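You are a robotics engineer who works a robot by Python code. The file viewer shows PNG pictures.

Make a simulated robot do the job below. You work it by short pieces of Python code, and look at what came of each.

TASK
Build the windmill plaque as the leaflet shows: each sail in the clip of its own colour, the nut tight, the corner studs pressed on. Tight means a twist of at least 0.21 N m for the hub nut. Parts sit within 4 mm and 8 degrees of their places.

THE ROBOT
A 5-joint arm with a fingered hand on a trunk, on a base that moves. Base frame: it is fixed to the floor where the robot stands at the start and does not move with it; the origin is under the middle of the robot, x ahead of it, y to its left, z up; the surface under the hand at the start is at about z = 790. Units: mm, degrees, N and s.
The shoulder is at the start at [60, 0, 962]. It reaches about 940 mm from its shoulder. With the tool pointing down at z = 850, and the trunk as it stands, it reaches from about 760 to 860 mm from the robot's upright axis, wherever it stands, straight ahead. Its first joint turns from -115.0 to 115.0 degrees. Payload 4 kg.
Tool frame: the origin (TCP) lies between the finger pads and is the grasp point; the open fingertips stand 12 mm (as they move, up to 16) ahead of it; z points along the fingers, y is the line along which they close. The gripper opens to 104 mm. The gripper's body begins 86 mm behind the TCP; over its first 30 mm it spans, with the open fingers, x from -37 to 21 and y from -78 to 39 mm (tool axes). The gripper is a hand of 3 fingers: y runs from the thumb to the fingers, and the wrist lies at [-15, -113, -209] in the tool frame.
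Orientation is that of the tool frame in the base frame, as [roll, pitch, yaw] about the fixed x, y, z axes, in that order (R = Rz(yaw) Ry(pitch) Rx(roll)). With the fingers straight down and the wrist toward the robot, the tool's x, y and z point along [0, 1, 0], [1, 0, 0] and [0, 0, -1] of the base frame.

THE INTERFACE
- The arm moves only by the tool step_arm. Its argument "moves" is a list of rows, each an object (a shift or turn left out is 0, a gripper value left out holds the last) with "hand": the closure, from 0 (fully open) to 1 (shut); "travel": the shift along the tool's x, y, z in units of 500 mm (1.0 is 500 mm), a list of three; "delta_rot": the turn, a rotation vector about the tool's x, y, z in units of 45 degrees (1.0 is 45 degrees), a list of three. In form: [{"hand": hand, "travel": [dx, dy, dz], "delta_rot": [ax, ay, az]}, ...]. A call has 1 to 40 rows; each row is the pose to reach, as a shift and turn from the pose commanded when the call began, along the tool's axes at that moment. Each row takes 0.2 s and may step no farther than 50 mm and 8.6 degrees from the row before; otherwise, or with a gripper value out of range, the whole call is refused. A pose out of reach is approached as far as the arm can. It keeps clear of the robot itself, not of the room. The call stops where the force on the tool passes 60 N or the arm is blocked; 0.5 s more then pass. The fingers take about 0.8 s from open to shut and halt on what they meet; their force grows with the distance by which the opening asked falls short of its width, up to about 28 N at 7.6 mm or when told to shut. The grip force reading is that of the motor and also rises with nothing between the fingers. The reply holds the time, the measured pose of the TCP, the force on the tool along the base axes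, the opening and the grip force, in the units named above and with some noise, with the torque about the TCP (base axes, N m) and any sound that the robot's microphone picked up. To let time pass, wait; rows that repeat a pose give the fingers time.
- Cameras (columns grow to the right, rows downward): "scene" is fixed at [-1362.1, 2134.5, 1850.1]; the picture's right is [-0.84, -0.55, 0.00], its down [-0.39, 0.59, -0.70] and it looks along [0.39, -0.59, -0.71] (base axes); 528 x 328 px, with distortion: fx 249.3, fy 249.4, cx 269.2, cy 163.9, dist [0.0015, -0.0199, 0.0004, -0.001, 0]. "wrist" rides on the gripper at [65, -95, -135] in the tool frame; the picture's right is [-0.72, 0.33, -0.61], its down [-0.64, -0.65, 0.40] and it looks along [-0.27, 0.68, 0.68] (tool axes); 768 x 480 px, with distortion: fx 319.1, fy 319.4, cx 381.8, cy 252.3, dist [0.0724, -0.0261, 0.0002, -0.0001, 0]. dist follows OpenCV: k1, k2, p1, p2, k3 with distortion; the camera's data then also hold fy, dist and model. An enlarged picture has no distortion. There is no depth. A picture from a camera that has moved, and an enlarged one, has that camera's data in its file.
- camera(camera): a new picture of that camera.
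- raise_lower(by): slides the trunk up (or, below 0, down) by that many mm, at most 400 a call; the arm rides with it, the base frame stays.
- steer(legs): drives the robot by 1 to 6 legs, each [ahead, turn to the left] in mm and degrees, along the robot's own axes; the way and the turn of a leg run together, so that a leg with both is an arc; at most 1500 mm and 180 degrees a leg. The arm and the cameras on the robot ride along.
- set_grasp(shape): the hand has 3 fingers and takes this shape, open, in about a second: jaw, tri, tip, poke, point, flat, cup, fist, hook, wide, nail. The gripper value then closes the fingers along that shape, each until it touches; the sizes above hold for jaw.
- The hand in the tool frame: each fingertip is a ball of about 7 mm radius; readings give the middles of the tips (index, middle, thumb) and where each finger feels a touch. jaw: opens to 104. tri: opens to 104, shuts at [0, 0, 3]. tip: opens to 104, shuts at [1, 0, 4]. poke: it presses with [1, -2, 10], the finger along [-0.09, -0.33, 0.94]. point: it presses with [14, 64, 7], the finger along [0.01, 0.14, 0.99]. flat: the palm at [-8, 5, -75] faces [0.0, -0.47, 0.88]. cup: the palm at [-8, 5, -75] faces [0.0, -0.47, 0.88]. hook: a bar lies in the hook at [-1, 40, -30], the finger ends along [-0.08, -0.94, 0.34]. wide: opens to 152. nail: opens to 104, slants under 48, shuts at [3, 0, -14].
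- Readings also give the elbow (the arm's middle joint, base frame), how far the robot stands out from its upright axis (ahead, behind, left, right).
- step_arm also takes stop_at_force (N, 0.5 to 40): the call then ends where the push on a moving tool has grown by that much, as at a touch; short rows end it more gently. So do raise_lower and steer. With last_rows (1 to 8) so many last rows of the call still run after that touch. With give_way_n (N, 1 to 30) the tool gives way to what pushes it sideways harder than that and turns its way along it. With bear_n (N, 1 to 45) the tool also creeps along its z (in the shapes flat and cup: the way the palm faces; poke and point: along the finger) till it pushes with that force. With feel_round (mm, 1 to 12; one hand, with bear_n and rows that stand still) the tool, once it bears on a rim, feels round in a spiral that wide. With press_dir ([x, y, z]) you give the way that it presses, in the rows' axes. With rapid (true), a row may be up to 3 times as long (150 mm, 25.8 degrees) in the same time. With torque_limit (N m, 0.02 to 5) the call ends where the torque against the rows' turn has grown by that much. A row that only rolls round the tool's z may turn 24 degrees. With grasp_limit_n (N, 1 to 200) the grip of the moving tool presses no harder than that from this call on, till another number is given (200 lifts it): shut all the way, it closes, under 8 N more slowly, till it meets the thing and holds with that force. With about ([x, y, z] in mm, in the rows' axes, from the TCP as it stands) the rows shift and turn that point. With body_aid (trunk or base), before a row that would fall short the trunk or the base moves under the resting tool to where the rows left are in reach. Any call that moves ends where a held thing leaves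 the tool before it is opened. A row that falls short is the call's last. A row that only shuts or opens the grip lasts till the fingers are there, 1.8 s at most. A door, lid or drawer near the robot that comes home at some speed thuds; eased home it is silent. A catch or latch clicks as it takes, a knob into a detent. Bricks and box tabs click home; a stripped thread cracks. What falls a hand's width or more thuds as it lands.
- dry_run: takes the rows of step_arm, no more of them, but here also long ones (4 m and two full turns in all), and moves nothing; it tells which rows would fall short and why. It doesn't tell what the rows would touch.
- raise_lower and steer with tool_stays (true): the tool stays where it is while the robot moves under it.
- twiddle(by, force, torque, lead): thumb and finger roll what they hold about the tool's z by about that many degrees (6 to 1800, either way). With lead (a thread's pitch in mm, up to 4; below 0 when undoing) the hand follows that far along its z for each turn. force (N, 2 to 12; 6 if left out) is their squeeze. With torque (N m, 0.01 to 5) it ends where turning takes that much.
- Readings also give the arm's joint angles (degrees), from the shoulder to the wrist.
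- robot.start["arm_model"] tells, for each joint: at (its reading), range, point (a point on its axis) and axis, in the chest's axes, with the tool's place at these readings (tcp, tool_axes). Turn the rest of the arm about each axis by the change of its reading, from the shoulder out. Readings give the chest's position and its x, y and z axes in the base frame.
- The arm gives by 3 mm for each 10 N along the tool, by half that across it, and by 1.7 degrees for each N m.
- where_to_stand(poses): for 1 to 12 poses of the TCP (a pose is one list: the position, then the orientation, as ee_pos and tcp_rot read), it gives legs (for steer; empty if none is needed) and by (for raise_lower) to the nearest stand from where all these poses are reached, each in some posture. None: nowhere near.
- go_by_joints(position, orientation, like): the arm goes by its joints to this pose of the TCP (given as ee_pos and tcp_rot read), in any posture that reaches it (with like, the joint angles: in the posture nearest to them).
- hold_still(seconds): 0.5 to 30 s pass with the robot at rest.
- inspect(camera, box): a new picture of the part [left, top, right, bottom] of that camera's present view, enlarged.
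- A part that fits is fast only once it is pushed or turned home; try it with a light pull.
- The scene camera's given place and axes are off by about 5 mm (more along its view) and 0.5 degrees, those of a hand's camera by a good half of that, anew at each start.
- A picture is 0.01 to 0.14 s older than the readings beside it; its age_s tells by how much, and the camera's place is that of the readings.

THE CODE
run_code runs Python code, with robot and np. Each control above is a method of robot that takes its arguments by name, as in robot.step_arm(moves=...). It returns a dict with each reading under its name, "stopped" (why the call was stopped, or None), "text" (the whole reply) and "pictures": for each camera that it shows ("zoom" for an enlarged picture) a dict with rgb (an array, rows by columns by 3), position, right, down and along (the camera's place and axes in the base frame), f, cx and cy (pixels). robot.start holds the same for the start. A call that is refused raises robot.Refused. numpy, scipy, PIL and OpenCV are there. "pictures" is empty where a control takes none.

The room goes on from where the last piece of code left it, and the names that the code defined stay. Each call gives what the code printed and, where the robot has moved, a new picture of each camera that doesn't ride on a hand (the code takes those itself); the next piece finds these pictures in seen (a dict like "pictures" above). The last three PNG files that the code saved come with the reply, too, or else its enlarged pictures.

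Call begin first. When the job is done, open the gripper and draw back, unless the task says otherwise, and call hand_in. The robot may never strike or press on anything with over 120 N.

Request:
begin()

```text
The code runs in /workdir/runs/start0.
time_s: 0.0
ee_pos: [561.5, 370.1, 1019.0]
tcp_rot: [-180.0, -0.3, 124.7]
contact_force: [0.5, -0.4, 0.9]
ft_torque: [0.0, 0.03, 0.0]
width: 103.7
gripper_force: 0.1
shape: jaw
fingertips: [[6.1, 58.4, 2.4], [-10.3, 58.4, 3.9], [-0.3, -59.4, 2.1]]
joint angles: [-35.0, 20.7, 0.0, 81.3, 0.0, 40.9, 0.5]
elbow: [186.9, 85.5, 1266.3]
trunk travel left (down, up): [-475.0, 515.0]
robot x, y, heading: [-0.4, -4.1, 0.2]
stands out: [636.0, 286.0, 419.0, 326.0]
chest position: [-0.7, -0.6, 961.5]
chest axes: [[1.0, 0.0, 0.0], [0.0, 1.0, -0.0002], [0.0, 0.0002, 1.0]]
at 0 s; pictures: scene
```

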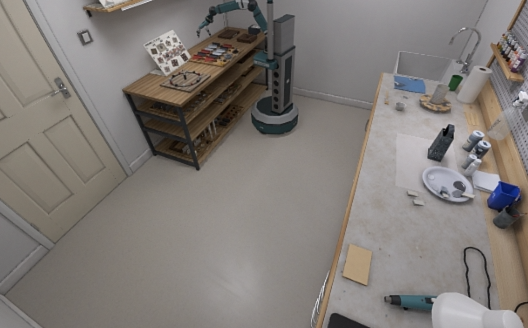

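```python
import json
print(robot.start.keys())
print(robot.start['arm_model'])
print(robot.start['text'])
r=robot.camera(camera='wrist')
from PIL import Image
print(r['text'])
p=r['pictures']['wrist']
print({k:v for k,v in p.items() if k!='rgb'})
Image.fromarray(p['rgb']).save('w0.png')
r=robot.inspect(camera='scene',box=[120,0,280,110])
p=r['pictures']['zoom']
print({k:v for k,v in p.items() if k!='rgb'}, p['rgb'].shape)
Image.fromarray(p['rgb']).save('z0.png')
```

```text
dict_keys(['stopped', 'text', 'time_s', 'ee_pos', 'tcp_rot', 'contact_force', 'ft_torque', 'width', 'gripper_force', 'shape', 'fingertips', 'joint angles', 'elbow', 'trunk travel left (down, up)', 'robot x, y, heading', 'stands out', 'chest position', 'chest axes', 'pictures', 'arm_model'])
{'at': [-34.99, 20.75, 0.0, 81.31, 0.0, 40.94, 0.5], 'range': [[-112.0, 112.0], [-18.0, 155.0], [0.0, 0.0], [2.0, 147.0], [0.0, 0.0], [-115.0, 115.0], [-172.0, 172.0]], 'point': [[60.0, -0.1, -99.9], [60.0, -0.2, 0.1], [89.5, 20.5, 95.3], [187.1, 88.8, 304.2], [284.4, 156.9, 317.1], [477.6, 292.1, 266.7], [512.1, 316.3, 210.8]], 'axis': [[0.0, 0.0002, -1.0], [-0.5734, 0.8192, 0.0001], [0.0, 0.0, 0.0], [-0.5734, 0.8192, 0.0001], [0.0, 0.0, 0.0], [-0.5734, 0.8192, 0.0001], [0.4931, 0.3453, -0.7985]], 'slides': [False, False, False, False, False, False, False], 'tcp': [561.8, 369.9, 57.6], 'tool_axes': [[-0.5677, 0.8232, 0.0054], [0.8232, 0.5677, 0.0002], [-0.0029, 0.0045, -1.0]]}
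time_s: 0.0
ee_pos: [561.5, 370.1, 1019.0]
tcp_rot: [-180.0, -0.3, 124.7]
contact_force: [0.5, -0.4, 0.9]
ft_torque: [0.0, 0.03, 0.0]
width: 103.7
gripper_force: 0.1
shape: jaw
fingertips: [[6.1, 58.4, 2.4], [-10.3, 58.4, 3.9], [-0.3, -59.4, 2.1]]
joint angles: [-35.0, 20.7, 0.0, 81.3, 0.0, 40.9, 0.5]
elbow: [186.9, 85.5, 1266.3]
trunk travel left (down, up): [-475.0, 515.0]
robot x, y, heading: [-0.4, -4.1, 0.2]
stands out: [636.0, 286.0, 419.0, 326.0]
chest position: [-0.7, -0.6, 961.5]
chest axes: [[1.0, 0.0, 0.0], [0.0, 1.0, -0.0002], [0.0, 0.0002, 1.0]]
taken
{'position': array([ 446.6,  370.1, 1154.3]), 'right': array([ 0.6785, -0.4101,  0.6094]), 'down': array([-0.1765, -0.8963, -0.4067]), 'along': array([ 0.7131,  0.1685, -0.6805]), 'f': 319.1, 'cx': 381.8, 'cy': 252.3, 'fy': 319.4, 'dist': array([ 0.0724, -0.0261,  0.0002, -0.0001,  0.    ]), 'model': 'radial', 'age_s': 0.049}
{'position': array([-1362.1,  2134.5,  1850.1]), 'right': array([-0.8352, -0.5499,  0.    ]), 'down': array([-0.3906,  0.5933, -0.7038]), 'along': array([ 0.387 , -0.5879, -0.7104]), 'f': 731.6, 'cx': 469.0, 'cy': 486.4, 'age_s': 0.073} (328, 528, 3)
at 0 s; pictures: w0.png, z0.png
```

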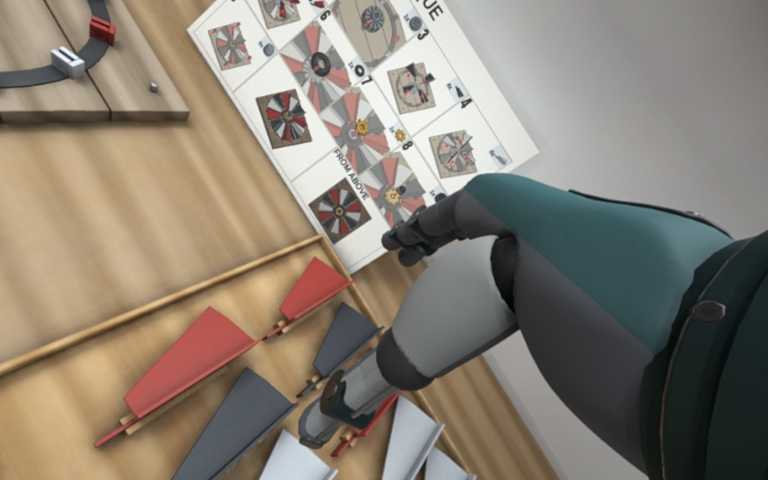

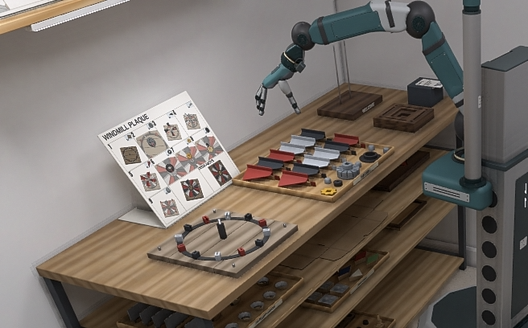

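```python
def zoom(cam,box,name):
    r=robot.inspect(camera=cam,box=box)
    p=r['pictures']['zoom']
    Image.fromarray(p['rgb']).save(name)
    return p
z1=zoom('scene',[140,25,200,75],'z1.png')
z2=zoom('scene',[185,35,250,75],'z2.png')
z3=zoom('wrist',[180,0,560,280],'z3.png')
```

```text
at 0 s; pictures: z1.png, z2.png, z3.png
```

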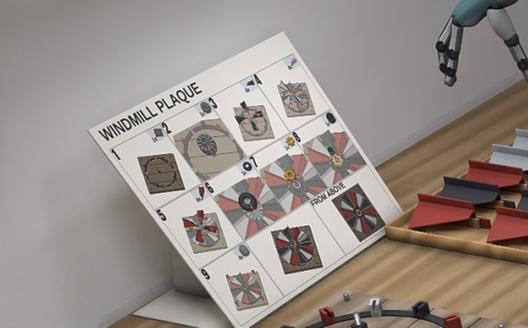

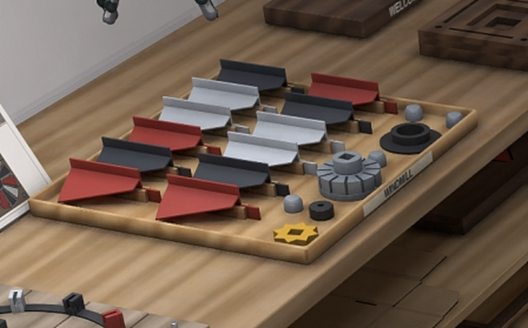

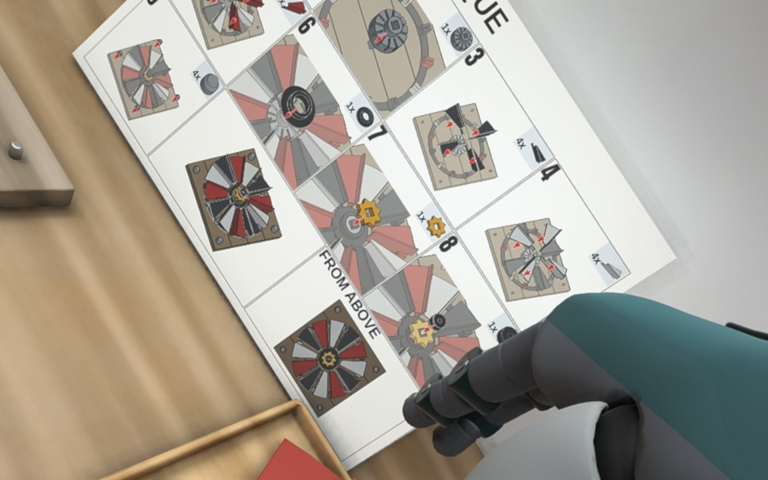

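```python
lib = r'''
import numpy as np, cv2, time, pickle
from PIL import Image
from scipy.spatial.transform import Rotation as Rot
from scipy.optimize import least_squares
np.set_printoptions(precision=2,suppress=True,linewidth=150)
def RPY(r): return Rot.from_euler('xyz',r,degrees=True).as_matrix()
def toRPY(R): return Rot.from_matrix(R).as_euler('xyz',degrees=True)
def RV(v): return Rot.from_rotvec(np.radians(v)).as_matrix()
def toRV(R): return np.degrees(Rot.from_matrix(R).as_rotvec())
def Rz(a): return RV([0,0,a])
def Ry(a): return RV([0,a,0])
def Rx(a): return RV([a,0,0])
def unit(v):
    v=np.array(v,float); return v/np.linalg.norm(v)
def Kof(p):
    return np.array([[p['f'],0,p['cx']],[0,p.get('fy',p['f']),p['cy']],[0,0,1.]]), np.array(p.get('dist',np.zeros(5)),float)
def camR(p):
    M=np.array([p['right'],p['down'],p['along']],float)
    U,S,Vt=np.linalg.svd(M); return U@Vt
def ray(p,uv):
    K,d=Kof(p)
    uv=np.array(uv,float).reshape(-1,1,2)
    n=cv2.undistortPointsIter(uv,K,d,None,None,(3,50,1e-9)).reshape(-1,2)
    v=np.c_[n,np.ones(len(n))]@camR(p)
    return v/np.linalg.norm(v,axis=1)[:,None]
def onz(p,uv,z):
    v=ray(p,uv); o=np.array(p['position'],float)
    t=(z-o[2])/v[:,2]
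    P=o+v*t[:,None]
    return P[0] if np.ndim(uv)==1 else P
def proj(p,P):
    K,d=Kof(p)
    Q=(np.array(P,float).reshape(-1,3)-np.array(p['position']))@camR(p).T
    x=Q[:,0]/Q[:,2]; y=Q[:,1]/Q[:,2]; r2=x*x+y*y
    f=1+d[0]*r2+d[1]*r2*r2+d[4]*r2**3
    xd=x*f+2*d[2]*x*y+d[3]*(r2+2*x*x); yd=y*f+d[2]*(r2+2*y*y)+2*d[3]*x*y
    uv=np.c_[K[0,0]*xd+K[0,2],K[1,1]*yd+K[1,2]]
    return uv[0] if np.ndim(P)==1 else uv
def tri(obs):
    A=np.zeros((3,3));b=np.zeros(3)
    for p,uv in obs:
        v=ray(p,uv)[0]; M=np.eye(3)-np.outer(v,v); A+=M; b+=M@np.array(p['position'])
    P=np.linalg.solve(A,b)
    e=[np.linalg.norm(np.cross(P-np.array(p['position']),ray(p,uv)[0])) for p,uv in obs]
    return P,np.array(e)
def save(a,name): Image.fromarray(a['rgb'] if isinstance(a,dict) else a).save(name)
def zoom(cam,box,name=None):
    r=robot.inspect(camera=cam,box=[int(b) for b in box])
    p=r['pictures']['zoom']
    if name: save(p,name)
    return p
def ortho(p,x0,x1,y0,y1,z,s=2,grid=0):
    # top view: up = +x, left = +y
    xs=x1-(np.arange(int((x1-x0)*s))+.5)/s; ys=y1-(np.arange(int((y1-y0)*s))+.5)/s
    X,Y=np.meshgrid(xs,ys,indexing='ij')
    P=np.c_[X.ravel(),Y.ravel(),np.full(X.size,z)]
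    uv=proj(p,P)
    Q=(P-np.array(p['position']))@camR(p).T
    bad=(Q[:,2]<=0)|(np.hypot(Q[:,0],Q[:,1])>1.7*Q[:,2]); uv[bad]=-10
    im=cv2.remap(p['rgb'],uv[:,0].reshape(X.shape).astype(np.float32),uv[:,1].reshape(X.shape).astype(np.float32),cv2.INTER_CUBIC)
    if grid:
        im=im.copy()
        for x in np.arange(np.ceil(x0/grid)*grid,x1,grid):
            r=int((x1-x)*s); cv2.line(im,(0,r),(10,r),(0,255,0),1); cv2.putText(im,str(int(x)),(12,r+4),0,.4,(0,255,0),1)
            for y in np.arange(np.ceil(y0/grid)*grid,y1,grid):
                cv2.circle(im,(int((y1-y)*s),r),1,(0,255,0),-1)
        for y in np.arange(np.ceil(y0/grid)*grid,y1,grid):
            c=int((y1-y)*s); cv2.line(im,(c,0),(c,10),(0,255,0),1); cv2.putText(im,str(int(y)),(c-12,22),0,.4,(0,255,0),1)
    return im
'''
open('lib0.py','w').write(lib); exec(lib)
zs=zoom('scene',[115,15,275,125])
save(ortho(zs,250,1150,-500,1100,790,s=0.7,grid=100),'o1.png')
w0=robot.camera(camera='wrist')['pictures']['wrist']
save(ortho(w0,350,1150,-100,1100,790,s=0.8,grid=100),'o2.png')
```

```text
at 0 s; pictures: o1.png, o2.png
```

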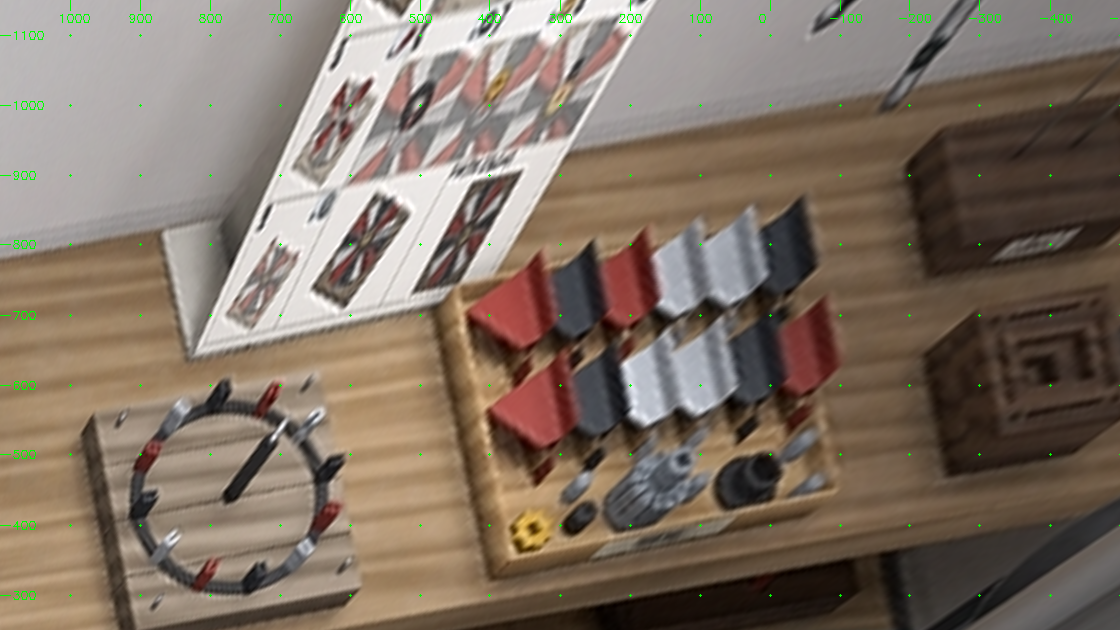

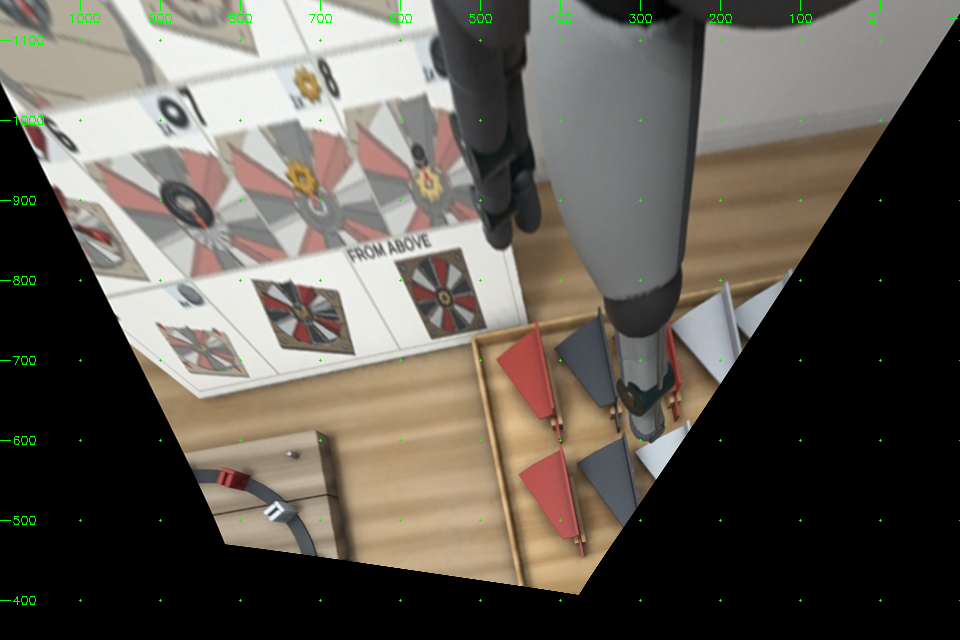

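```python
lib1 = r'''
AM=robot.start['arm_model']
JI=[0,1,3,5,6]
Q0=np.array(AM['at'])[JI]; JP=np.array(AM['point'])[JI]; JA=np.array([unit(a) for a in np.array(AM['axis'])[JI]])
JR=np.array(AM['range'])[JI]
_T=np.array(AM['tool_axes']).T; _U,_S,_V=np.linalg.svd(_T); R0=_U@_V; P0=np.array(AM['tcp'])
def fk_chest(q,full=False):
    R=np.eye(3); t=np.zeros(3); pts=[]
    for i in range(5):
        pts.append(R@JP[i]+t)
        Ri=RV(JA[i]*(q[i]-Q0[i])); ti=JP[i]-Ri@JP[i]
        t=R@ti+t; R=R@Ri
    if full: return R@P0+t,R@R0,pts
    return R@P0+t,R@R0
S={}
def upd(r):
    if 'ee_pos' in r:
        S['r']=r; S['p']=np.array(r['ee_pos'],float); S['R']=RPY(r['tcp_rot']); S['q']=np.array(r['joint angles'])[JI]
        S['cp']=np.array(r['chest position'],float); M=np.array(r['chest axes'],float).T; U,_,V=np.linalg.svd(M); S['cR']=U@V
        S['base']=np.array(r['robot x, y, heading'],float)
    return r
def fk(q,full=False):
    o=fk_chest(q,full)
    if full: return S['cR']@o[0]+S['cp'],S['cR']@o[1],[S['cR']@a+S['cp'] for a in o[2]]
    return S['cR']@o[0]+S['cp'],S['cR']@o[1]
def show(r=None):
    r=r or S['r']
    print('t',r['time_s'],'pos',r['ee_pos'],'rot',r['tcp_rot'],'F',r['contact_force'],'T',r['ft_torque'],'w',r['width'],'gf',r['gripper_force'],'q',list(np.array(r['joint angles'])[JI].tolist()),'base',r['robot x, y, heading'],'chestz',r['chest position'][2],'STOP:' ,r['stopped'])
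    std=('time_s','ee_pos','tcp_rot','contact_force','ft_torque','width','gripper_force','shape','joint angles','elbow','trunk travel','robot x','stands out','chest ','fingertips')
    ex=[l for l in r['text'].split('\n') if not l.startswith(std)]
    if ex: print('   ',' | '.join(ex))
AT=R0.T@JA[4]   # roll axis in tool frame
CAMP=np.array([65,-95,-135.]); CAMA=unit([-0.27,0.68,0.68])
def cam(name=None):
    p=robot.camera(camera='wrist')['pictures']['wrist']
    if name: save(p,name)
    return p
'''
open('lib1.py','w').write(lib1); exec(lib1)
upd(robot.start)
print(fk(S['q']),S['p'],S['R'],AT)
print(fk_chest([0,0,0,0,0],True))
print(R0.T@(JP[4]-P0),R0.T@(JP[3]-P0))
print(S['R'].T@(w0['position']-S['p']), camR(w0)@S['R'])
r=robot.dry_run(moves=[{'travel':[0,0,-0.1]},{'travel':[0,0,-0.1],'delta_rot':[0,0,0.5]}])
print(r['text'])
```

```text
(array([ 561.15,  369.48, 1019.73]), array([[-0.57,  0.82, -0.  ],
       [ 0.82,  0.57,  0.01],
       [ 0.01,  0.  , -1.  ]])) [ 561.5  370.1 1019. ] [[-0.57  0.82 -0.  ]
 [ 0.82  0.57  0.  ]
 [ 0.01 -0.   -1.  ]] [0.  0.6 0.8]
(array([ 95.26,  14.84, 929.39]), array([[-0. , -0.8,  0.6],
       [ 1. , -0. , -0. ],
       [ 0. ,  0.6,  0.8]]), [array([ 60. ,  -0.1, -99.9]), array([59.95, -0.19,  0.1 ]), array([ 97.35,  -0.17, 339.44]), array([ 59.98,  -0.25, 694.03]), array([ 59.98,  -0.23, 764.03])])
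[ -15.09  -71.32 -153.3 ] [ -15.12 -113.45 -209.21]
[  66.12  -94.46 -134.96] [[-0.72  0.32 -0.61]
 [-0.64 -0.66  0.4 ]
 [-0.27  0.68  0.68]]
would fall short: row 2 (row 2: the arm can't take that pose from this posture; short by 2.0 mm and 20.0 degrees; no clear posture reaches the last pose from here; with body_aid the robot looks for a place from which the rows are in reach)
fingertips at the last pose, as now bent (base frame): [[617.0, 388.0, 1066.0], [622.0, 372.0, 1065.0], [504.0, 358.0, 1068.0]]
at 0 s; pictures: scene
```

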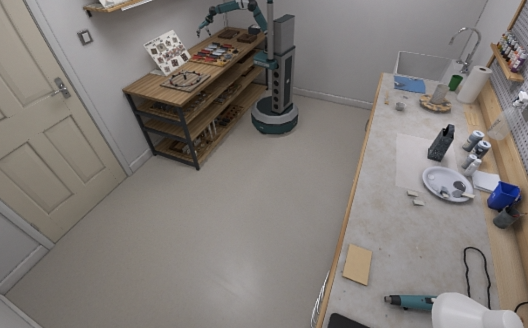

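```python
print(tri([(z1,(283,32)),(w0,(540,152))]))
print(tri([(z1,(237,330)),(w0,(187,28))]))
lib2 = r'''
def ik(p,pitch,roll,q0=None,pt=None):
    # pitch = q2+q3+q4 (142.9: tool down at roll 0; 180: roll axis down); pt: a point in the tool frame to be put at p
    p=np.array(p,float); pt=np.zeros(3) if pt is None else np.array(pt,float)
    l=S['cR'].T@(p-S['cp'])
    def f(x):
        P,R=fk([x[0],x[1],x[2],pitch-x[1]-x[2],roll]); return P+R@pt-p
    x0=[-np.degrees(np.arctan2(l[1],l[0]-60)),30,80] if q0 is None else list(q0[:3])
    s=least_squares(f,x0,bounds=([-179,-60,0.5],[179,179,179]))
    q=np.array([s.x[0],s.x[1],s.x[2],pitch-s.x[1]-s.x[2],roll])
    ok=np.linalg.norm(s.fun)<0.3 and np.all(q>=JR[:,0]) and np.all(q<=JR[:,1])
    return q,ok
def rows_from(poses,hand=None,p0=None,R0_=None):
    p0=S['p'] if p0 is None else p0; Rr=S['R'] if R0_ is None else R0_
    rows=[]
    for i,(p,R) in enumerate(poses):
        row={'travel':(Rr.T@(p-p0)/500).tolist(),'delta_rot':(toRV(Rr.T@R)/45).tolist()}
        if hand is not None:
            h=hand[i] if np.ndim(hand) else hand
            row['hand']=float(h)
        rows.append(row)
    return rows
def goq(q):
    p,R=fk(q); like=[q[0],q[1],0,q[2],0,q[3],q[4]]
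    return upd(robot.go_by_joints(position=p.tolist(),orientation=toRPY(R).tolist(),like=[float(a) for a in like]))
def path(p,pitch=None,roll=None,step=30,astep=6,pt=None):
    q=S['q']; pi0=q[1]+q[2]+q[3]; r0=q[4]
    pitch=pi0 if pitch is None else pitch; roll=r0 if roll is None else roll
    ptv=np.zeros(3) if pt is None else np.array(pt,float)
    pa,Ra=fk(q); pa=pa+Ra@ptv; p=np.array(p,float)
    qe,ok=ik(p,pitch,roll,pt=pt)
    if not ok: raise ValueError('unreachable %s'%qe)
    pe,Re=fk(qe)
    n=int(max(1,np.ceil(max(np.linalg.norm(p-pa),np.linalg.norm(pe-S['p']))/step),np.ceil((abs(pitch-pi0)+abs(roll-r0)+abs(qe[0]-q[0]))/astep)))
    out=[]
    for i in range(1,n+1):
        a=i/n; q,ok=ik(pa+(p-pa)*a,pi0+(pitch-pi0)*a,r0+(roll-r0)*a,q,pt=pt)
        if not ok: raise ValueError('unreachable on the way %s'%q)
        out.append(fk(q))
    return out
def go(p,pitch=None,roll=None,step=30,astep=6,hand=None,pt=None,**kw):
    ps=path(p,pitch,roll,step,astep,pt)
    while ps:
        r=upd(robot.step_arm(moves=rows_from(ps[:38],hand),**kw)); ps=ps[38:]
        if r['stopped']: break
    return r
def simcam(q):
    p,R=fk(q); M=np.array([[-0.72,0.33,-0.61],[-0.64,-0.65,0.40],[-0.27,0.68,0.68]])@R.T
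    return {'position':p+R@CAMP,'right':M[0],'down':M[1],'along':M[2],'f':319.1,'fy':319.4,'cx':381.8,'cy':252.3,'dist':np.array([0.0724,-0.0261,0,0,0])}
'''
open('lib2.py','w').write(lib2); exec(lib2)
L=np.array([[660,850,795],[745,445,795],[920,480,1040],[835,885,1040]])
for p,pi,ro in [((560,450,1080),130,0),((560,450,1080),130,30),((560,450,1080),130,-30),((560,480,1080),140,-50),((560,480,1080),140,50)]:
    q,ok=ik(p,pi,ro); print(q,ok,proj(simcam(q),L).round().tolist())
```

```text
(array([ 853.81,  461.21, 1057.16]), array([0.82, 0.82]))
(array([640.71, 830.08, 801.62]), array([6.42, 6.42]))
[-40.71  21.55  75.3   33.15   0.  ] True [[194.0, 160.0], [325.0, 386.0], [497.0, 273.0], [353.0, 70.0]]
[-39.38  20.05  78.96  30.99  30.  ] True [[151.0, 230.0], [382.0, 357.0], [480.0, 180.0], [238.0, 54.0]]
[-42.38  21.92  74.42  33.66 -30.  ] True [[265.0, 129.0], [256.0, 386.0], [469.0, 367.0], [433.0, 135.0]]
[-45.26  33.16  53.65  53.19 -50.  ] True [[351.0, 151.0], [238.0, 381.0], [455.0, 464.0], [505.0, 208.0]]
[-40.8   28.5   63.42  48.08  50.  ] True [[164.0, 240.0], [422.0, 302.0], [486.0, 93.0], [166.0, 14.0]]
at 0 s; pictures: none, as the robot has not moved
```

```python
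r=go((520,470,1070),140,25); show()
w1=cam('w1.png')
```

```text
t 1.7 pos [522.0, 469.9, 1072.0] rot [179.8, -15.6, 113.5] F [-0.6, -0.5, -0.4] T [0.01, 0.0, 0.0] w 103.7 gf 0.1 q [-43.0, 23.6, 70.8, 45.7, 24.8] base [-0.4, -4.1, 0.2] chestz 961.5 STOP: None
    joints allow a turn about the tool's z of: [0.0, 0.0]
at 2 s; pictures: scene, w1.png
```

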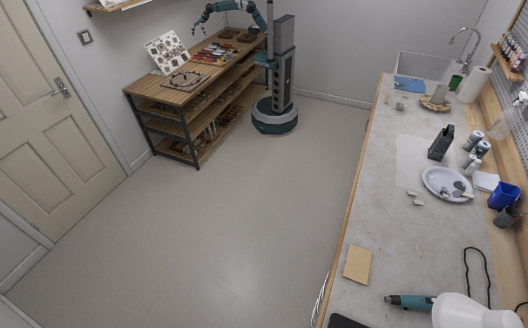

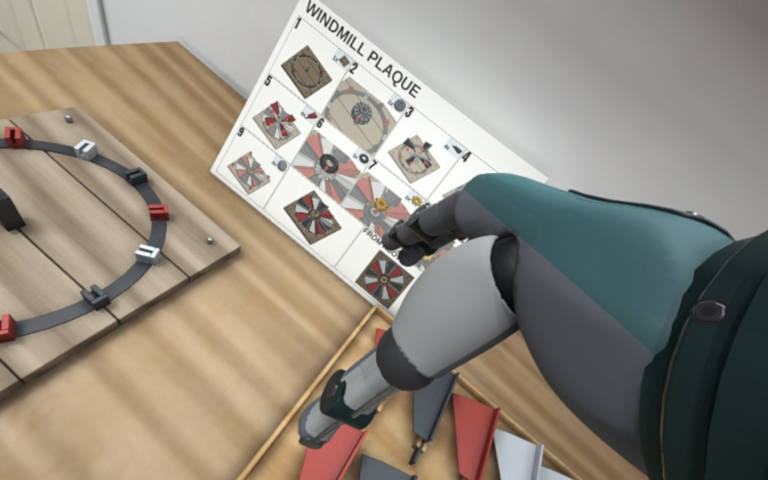

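```python
print(tri([(w1,(211,171)),(w0,(187,28))]), tri([(w1,(548,180)),(w0,(540,152))]), tri([(w1,(301,-3)),(z1,(88,131))]))
r=go((590,440,1050),148,25); show()
w2=cam('w2.png')
```

```text
(array([649.03, 841.63, 799.35]), array([0.44, 0.44])) (array([ 880.55,  467.09, 1051.6 ]), array([0.09, 0.09])) (array([ 780.61,  861.9 , 1049.26]), array([0.22, 0.22]))
t 2.9 pos [587.8, 441.0, 1046.6] rot [-172.4, -13.0, 105.7] F [0.5, -0.1, -0.1] T [0.01, 0.0, 0.02] w 103.7 gf 0.0 q [-37.4, 36.1, 52.3, 59.6, 25.1] base [-0.4, -4.1, 0.2] chestz 961.5 STOP: None
    joints allow a turn about the tool's z of: [0.0, 0.0]
at 3 s; pictures: scene, w2.png
```

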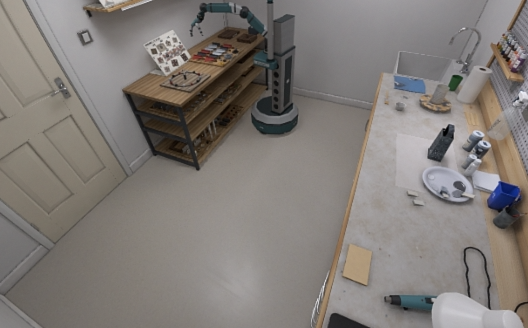

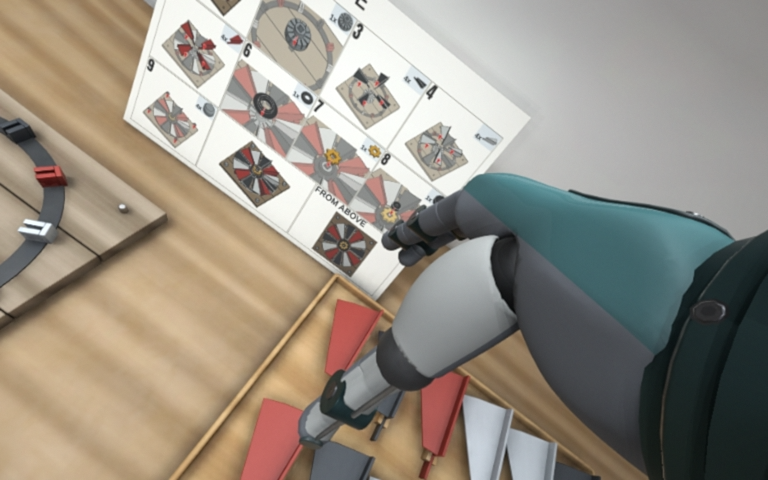

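```python
r=go((620,385,1060),143,20); show()
w3=cam('w3.png')
BL,e=tri([(w1,(211,171)),(w0,(187,28)),(w2,(124,119))]); TR,e2=tri([(w1,(548,180)),(w0,(540,152)),(w2,(531,117))]); print(BL,e,TR,e2)
u=unit([np.sin(np.radians(11)),-np.cos(np.radians(11)),0]); d=TR-BL; W=d@u; v=d-W*u; H=np.linalg.norm(v); v/=H; print(W,H,v)
def plane_view(O,u,v,w,h,s,tiles=(1,1),camname='wrist',base=None):
    # O: top left; u right, v down
    base=base or robot.camera(camera=camname)['pictures'][camname]
    nx,ny=int(w*s),int(h*s); out=np.zeros((ny,nx,3),np.uint8)
    X,Y=np.meshgrid((np.arange(nx)+.5)/s,(np.arange(ny)+.5)/s)
    P=O+X[...,None]*u+Y[...,None]*v
    Hh,Ww=base['rgb'].shape[:2]
    for i in range(tiles[1]):
        for j in range(tiles[0]):
            sl=(slice(i*ny//tiles[1],(i+1)*ny//tiles[1]),slice(j*nx//tiles[0],(j+1)*nx//tiles[0]))
            Q=P[sl]; uv=proj(base,Q[::8,::8].reshape(-1,3))
            lo=np.maximum(uv.min(0)-4,0); hi=np.minimum(uv.max(0)+4,[Ww,Hh])
            if (hi-lo).min()<8: continue
            z=zoom(camname,[lo[0],lo[1],hi[0],hi[1]])
            uv=proj(z,Q.reshape(-1,3)).astype(np.float32)
            out[sl]=cv2.remap(z['rgb'],uv[:,0].reshape(Q.shape[:2]),uv[:,1].reshape(Q.shape[:2]),cv2.INTER_CUBIC)
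    return out
im=plane_view(BL+H*v,u,-v,W,H,4,(4,3))
save(im,'leaf.png')
```

```text
t 4.1 pos [619.6, 384.9, 1060.7] rot [-178.7, -11.9, 106.0] F [-0.4, -0.5, 0.2] T [-0.06, -0.02, 0.01] w 103.7 gf 0.1 q [-32.2, 30.2, 61.2, 51.2, 20.0] base [-0.4, -4.1, 0.2] chestz 961.5 STOP: None
    joints allow a turn about the tool's z of: [0.0, 0.0]
[646.61 837.48 802.97] [0.97 0.53 0.76] [ 882.79  467.8  1050.93] [0.64 0.32 0.83]
407.96138200587905 295.81242773549667 [0.54 0.1  0.84]
at 4 s; pictures: scene, w3.png, leaf.png
```

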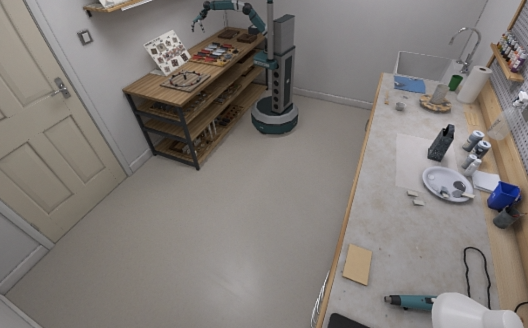

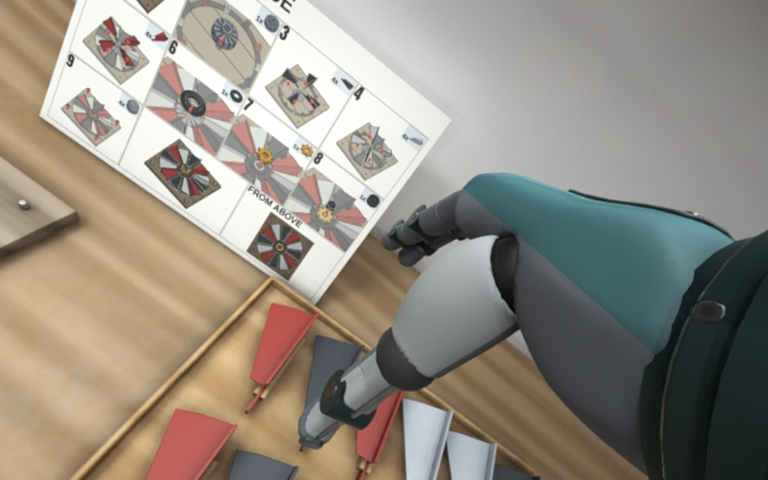

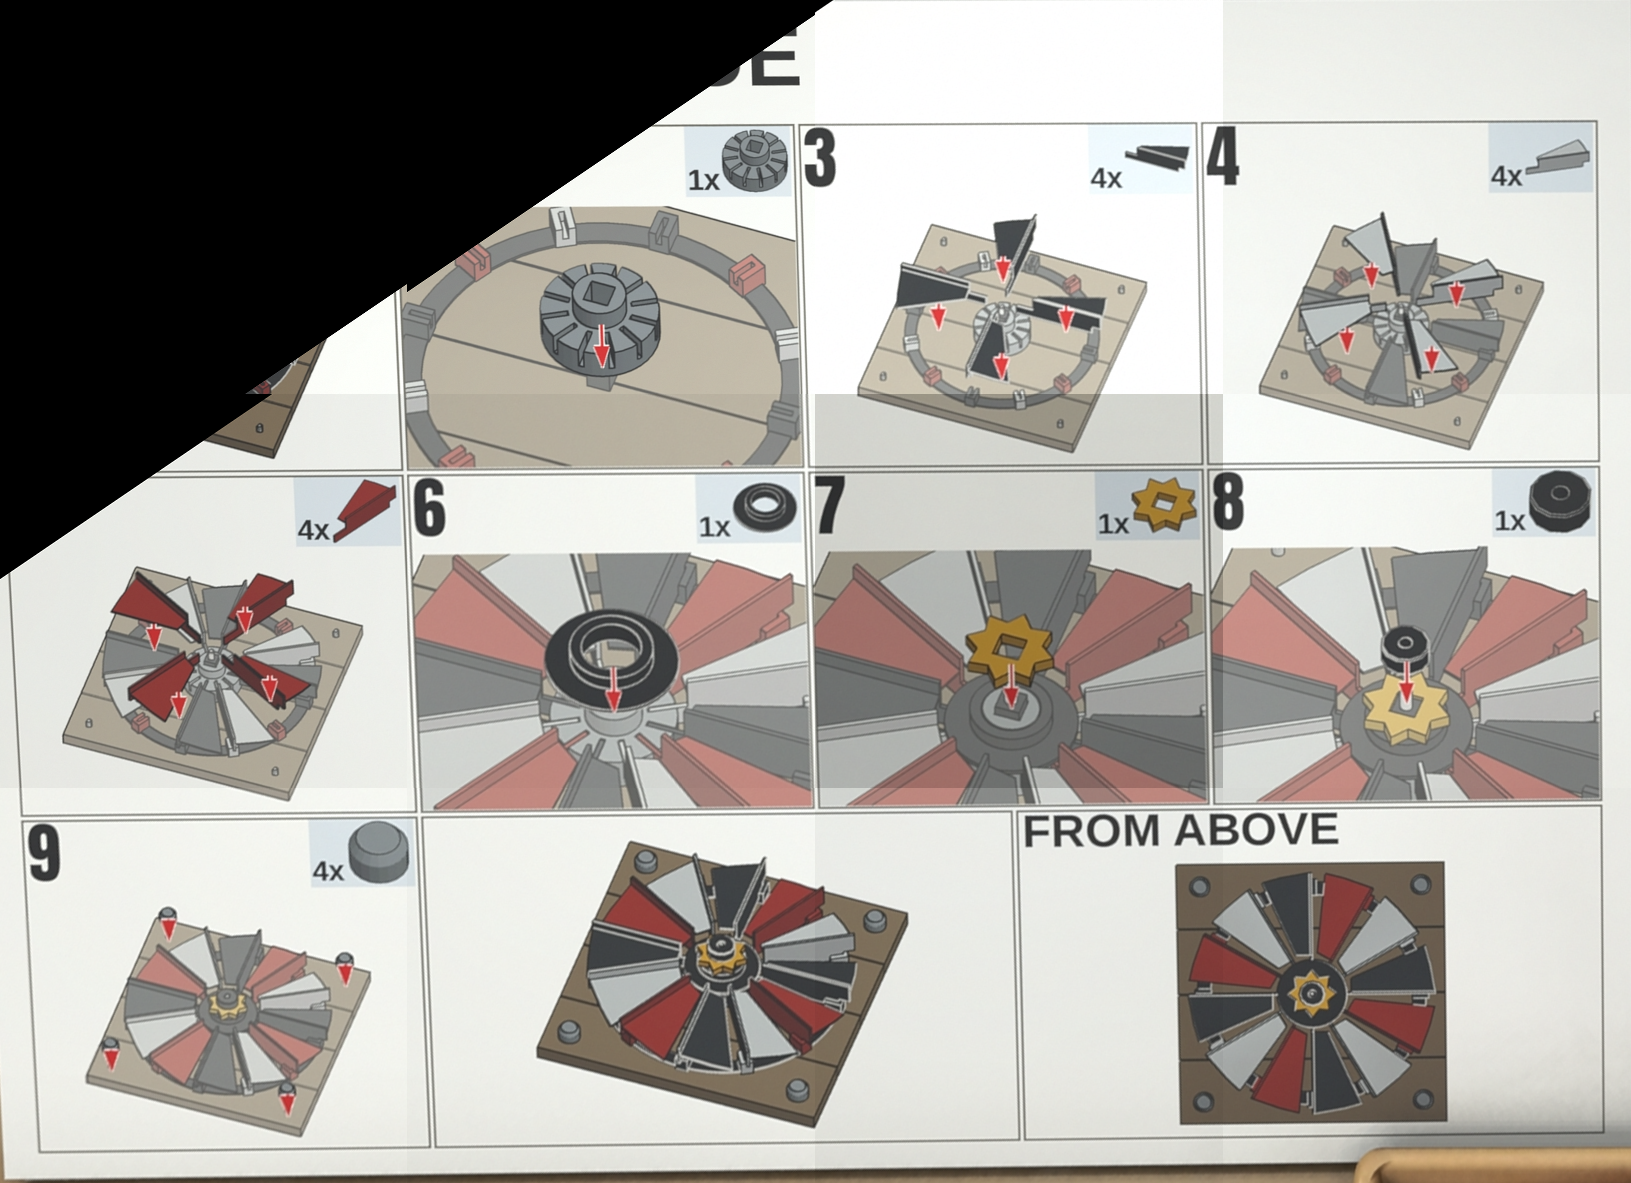

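```python
r=go((560,200,1020),165,0); show()
t1=cam('t1.png')
print(t1['position'])
save(plane_view(np.array([800,520,800.]),np.array([0,-1,0.]),np.array([-1,0,0.]),600,480,2.2,(3,3)),'o1.png')
```

```text
t 6.6 pos [559.8, 199.4, 1021.1] rot [-157.8, 0.0, 110.2] F [-0.1, 0.0, -0.4] T [0.0, 0.01, -0.04] w 103.7 gf 0.2 q [-20.1, 21.0, 76.3, 67.9, -0.1] base [-0.4, -4.1, 0.2] chestz 961.5 STOP: None
    joints allow a turn about the tool's z of: [0.0, 0.0]
[ 504.   247.6 1179.9]
at 7 s; pictures: scene, t1.png, o1.png
```

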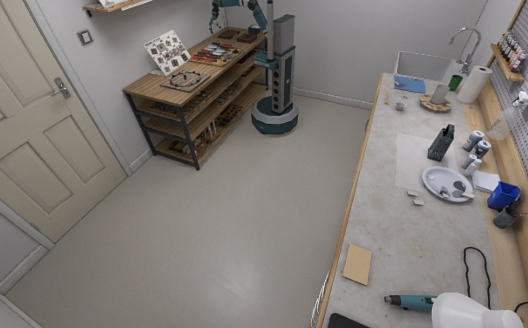

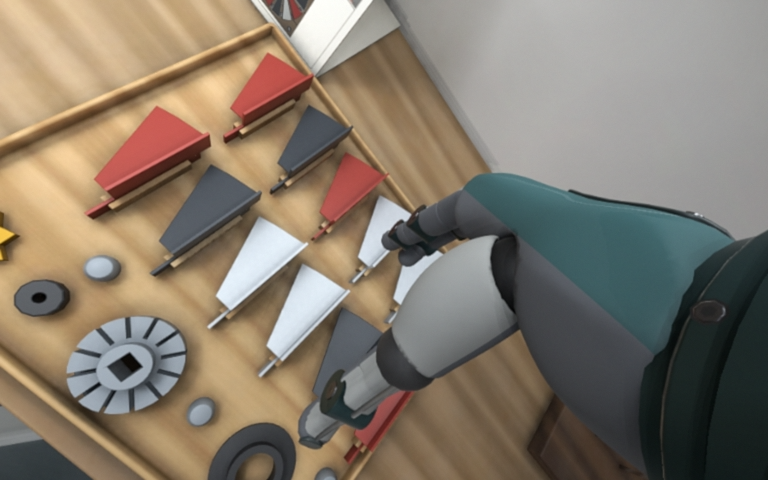

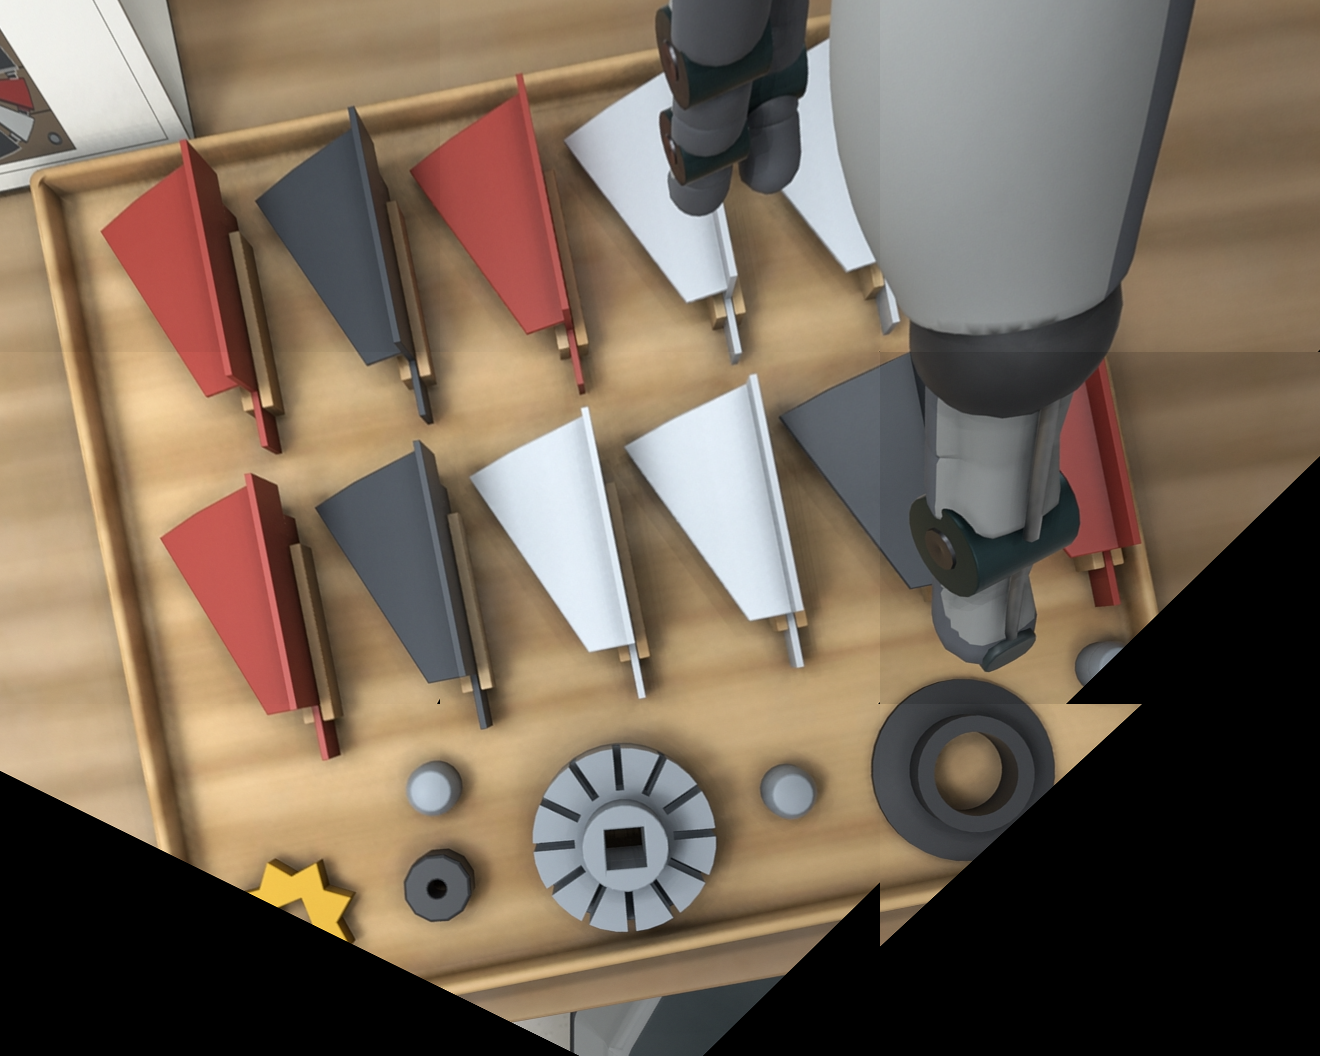

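```python
VIEWS=[]
def snap(name=None,hold=0.5):
    r=upd(robot.hold_still(seconds=hold))
    rr=robot.camera(camera='wrist'); p=rr['pictures']['wrist']
    p['ee']=S['p'].copy(); p['R']=S['R'].copy(); p['q']=S['q'].copy(); p['cp']=S['cp'].copy(); p['cR']=S['cR'].copy()
    if name: save(p,name)
    VIEWS.append(p); return p
t1=snap()
zoom('scene',[190,0,330,140],'z1.png')
r=go((600,290,930),150,0); show()
t2=snap('t2.png')
r=go((600,330,920),165,-55); show()
t3=snap('t3.png')
```

```text
t 8.5 pos [601.2, 290.0, 928.8] rot [-173.3, 0.3, 117.0] F [0.5, 0.1, -0.1] T [0.0, 0.01, 0.0] w 103.5 gf 0.1 q [-26.8, 26.0, 86.3, 37.4, -0.3] base [-0.4, -4.1, 0.2] chestz 961.6 STOP: None
    joints allow a turn about the tool's z of: [0.0, 0.0]
t 12.0 pos [600.9, 330.5, 922.6] rot [-151.7, 12.1, 177.3] F [0.5, 0.2, 0.6] T [0.0, 0.03, 0.01] w 103.5 gf 0.0 q [-33.3, 40.6, 61.4, 63.0, -54.9] base [-0.4, -4.1, 0.2] chestz 961.5 STOP: None
    joints allow a turn about the tool's z of: [0.0, 0.0]
at 12 s; pictures: scene, z1.png, t2.png, t3.png
```

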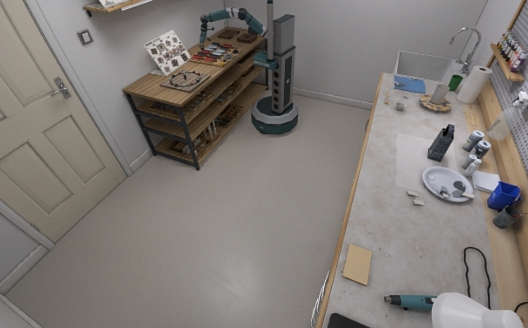

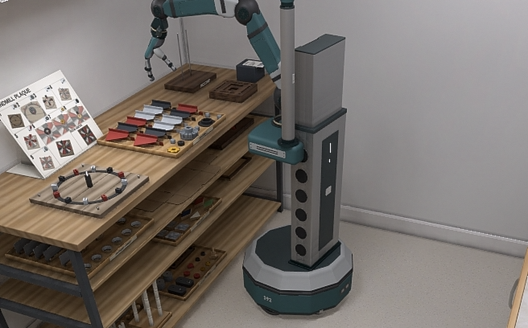

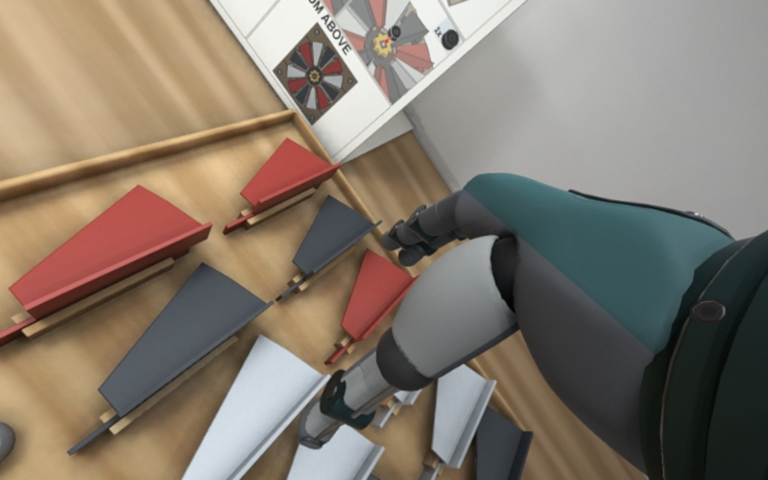

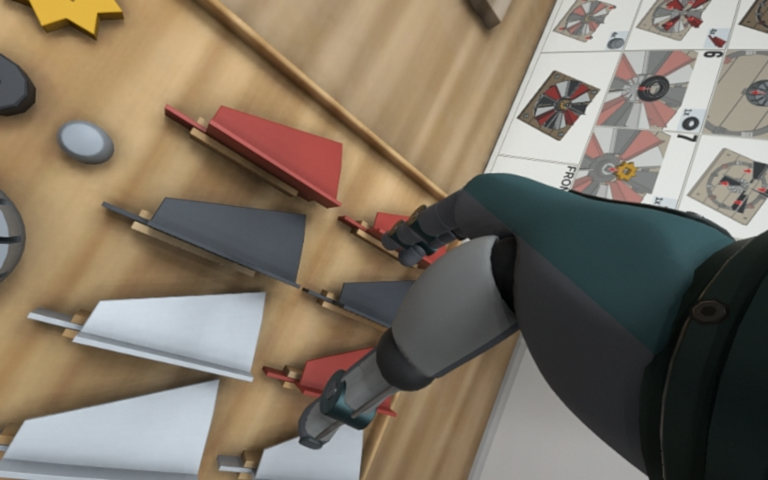

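```python
r=go((560,200,930),160,60); 
t4=snap('t4.png')
r=go((560,330,930),170,-120); 
t5=snap('t5.png')
r=go((480,330,940),175,-20); 
t6=snap('t6.png'); show()
```

```text
t 30.3 pos [479.1, 329.0, 941.0] rot [-147.8, 1.8, 147.9] F [-0.3, -0.9, -0.1] T [0.0, -0.01, 0.0] w 103.5 gf 0.0 q [-37.9, 29.3, 76.6, 68.9, -20.1] base [-0.4, -4.1, 0.2] chestz 961.5 STOP: None
    mean force: [0.24, 0.03, -0.36]
at 30 s; pictures: scene, t4.png, t5.png, t6.png
```

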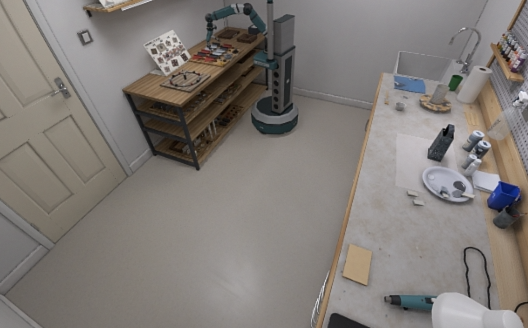

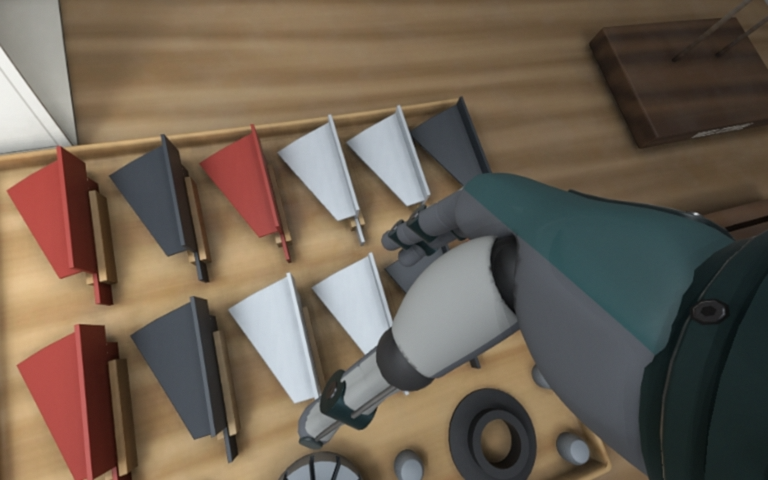

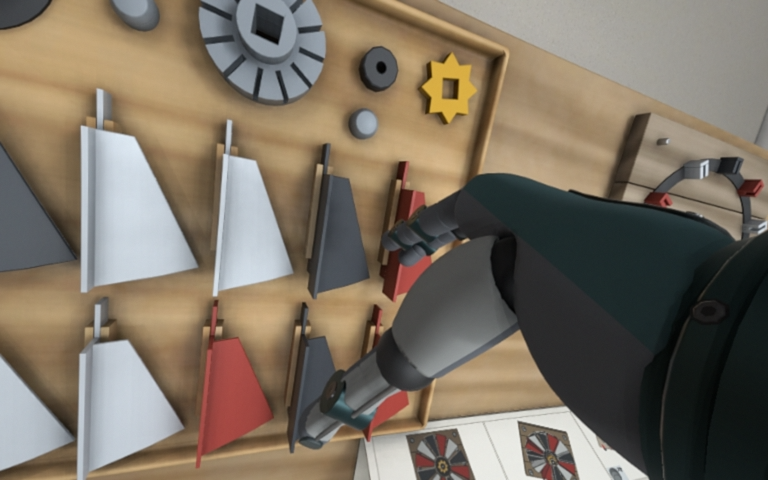

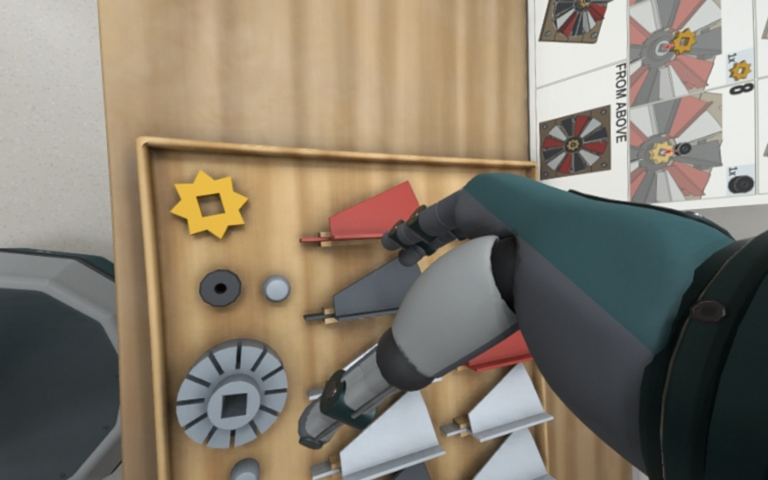

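```python
def handmask():
    m=np.full((480,768),255,np.uint8)
    poly=np.array([[375,235],[420,198],[470,168],[600,185],[768,220],[768,480],[630,480],[560,420],[510,345],[430,395],[385,420],[320,455],[293,445],[298,405],[370,345],[395,290],[395,270]])
    cv2.fillPoly(m,[poly],0); return m
HM=handmask()
sift=cv2.SIFT_create(contrastThreshold=0.012)
def feats(p):
    if 'kp' not in p:
        g=cv2.cvtColor(p['rgb'],cv2.COLOR_RGB2GRAY); k,d=sift.detectAndCompute(g,HM)
        p['kp']=np.array([a.pt for a in k]); p['des']=d
    return p['kp'],p['des']
def match(a,b,tol=4):
    ka,da=feats(a); kb,db=feats(b)
    m=cv2.BFMatcher().knnMatch(da,db,k=2); out=[]
    for x,y in m:
        if x.distance<0.85*y.distance:
            P,e=tri([(a,ka[x.queryIdx]),(b,kb[x.trainIdx])])
            if e.max()<tol and 770<P[2]<1080 and P[0]<950: out.append((x.queryIdx,x.trainIdx,P,e[0]))
    return out
for i in range(len(VIEWS)):
    for j in range(i+1,len(VIEWS)):
        m=match(VIEWS[i],VIEWS[j]); 
        if m: print(i,j,len(m),np.median([a[3] for a in m]).round(2),np.percentile([a[2][2] for a in m],[10,50,90]))
for p in VIEWS:
    print(p['R'].T@(p['position']-p['ee']), toRV((camR(p)@p['R'])@(camR(VIEWS[0])@VIEWS[0]['R']).T), 'fk-ee',fk(p['q'])[0]-p['ee'],toRV(fk(p['q'])[1]@p['R'].T))
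```

```text
0 1 99 1.04 [784.39 797.49 853.18]
0 2 63 0.85 [783.79 806.91 837.15]
0 3 103 0.38 [790.33 808.96 834.82]
0 4 95 0.82 [781.31 806.59 849.25]
0 5 51 1.1 [788.92 804.4  862.  ]
1 2 235 1.3 [ 901.02 1068.4  1074.71]
1 3 39 0.54 [792.57 803.04 814.59]
1 4 60 1.41 [788.78 799.91 912.26]
1 5 131 2.17 [806.61 871.73 919.03]
2 3 21 1.22 [799.1  807.9  814.75]
2 4 82 0.4 [794.98 806.27 838.43]
2 5 152 0.75 [ 794.26  896.87 1004.14]
3 4 61 1.27 [787.51 799.59 819.03]
3 5 8 1.36 [799.72 805.4  813.46]
4 5 93 0.61 [795.02 806.25 836.43]
[  64.1   -95.22 -135.08] [0. 0. 0.] fk-ee [ 0.15 -0.72 -0.16] [0.05 0.01 0.09]
[  65.08  -96.57 -135.99] [ 0.07  0.12 -0.14] fk-ee [-1.81 -1.69  0.82] [ 0.09  0.04 -0.03]
[  65.92  -95.74 -134.2 ] [ 0.09 -0.02  0.18] fk-ee [-0.11 -1.45  0.22] [ 0.05 -0.13 -0.03]
[  63.19  -95.83 -133.61] [0.11 0.07 0.09] fk-ee [-1.02 -1.43 -1.34] [ 0.04  0.03 -0.01]
[  65.55  -92.75 -136.  ] [ 0.1   0.05 -0.11] fk-ee [-1.58 -1.19 -0.52] [ 0.03 -0.02 -0.01]
[  65.81  -94.42 -133.58] [0.01 0.07 0.1 ] fk-ee [-0.42 -0.66 -0.83] [ 0.08 -0.04  0.03]
at 30 s; pictures: none, as the robot has not moved
```

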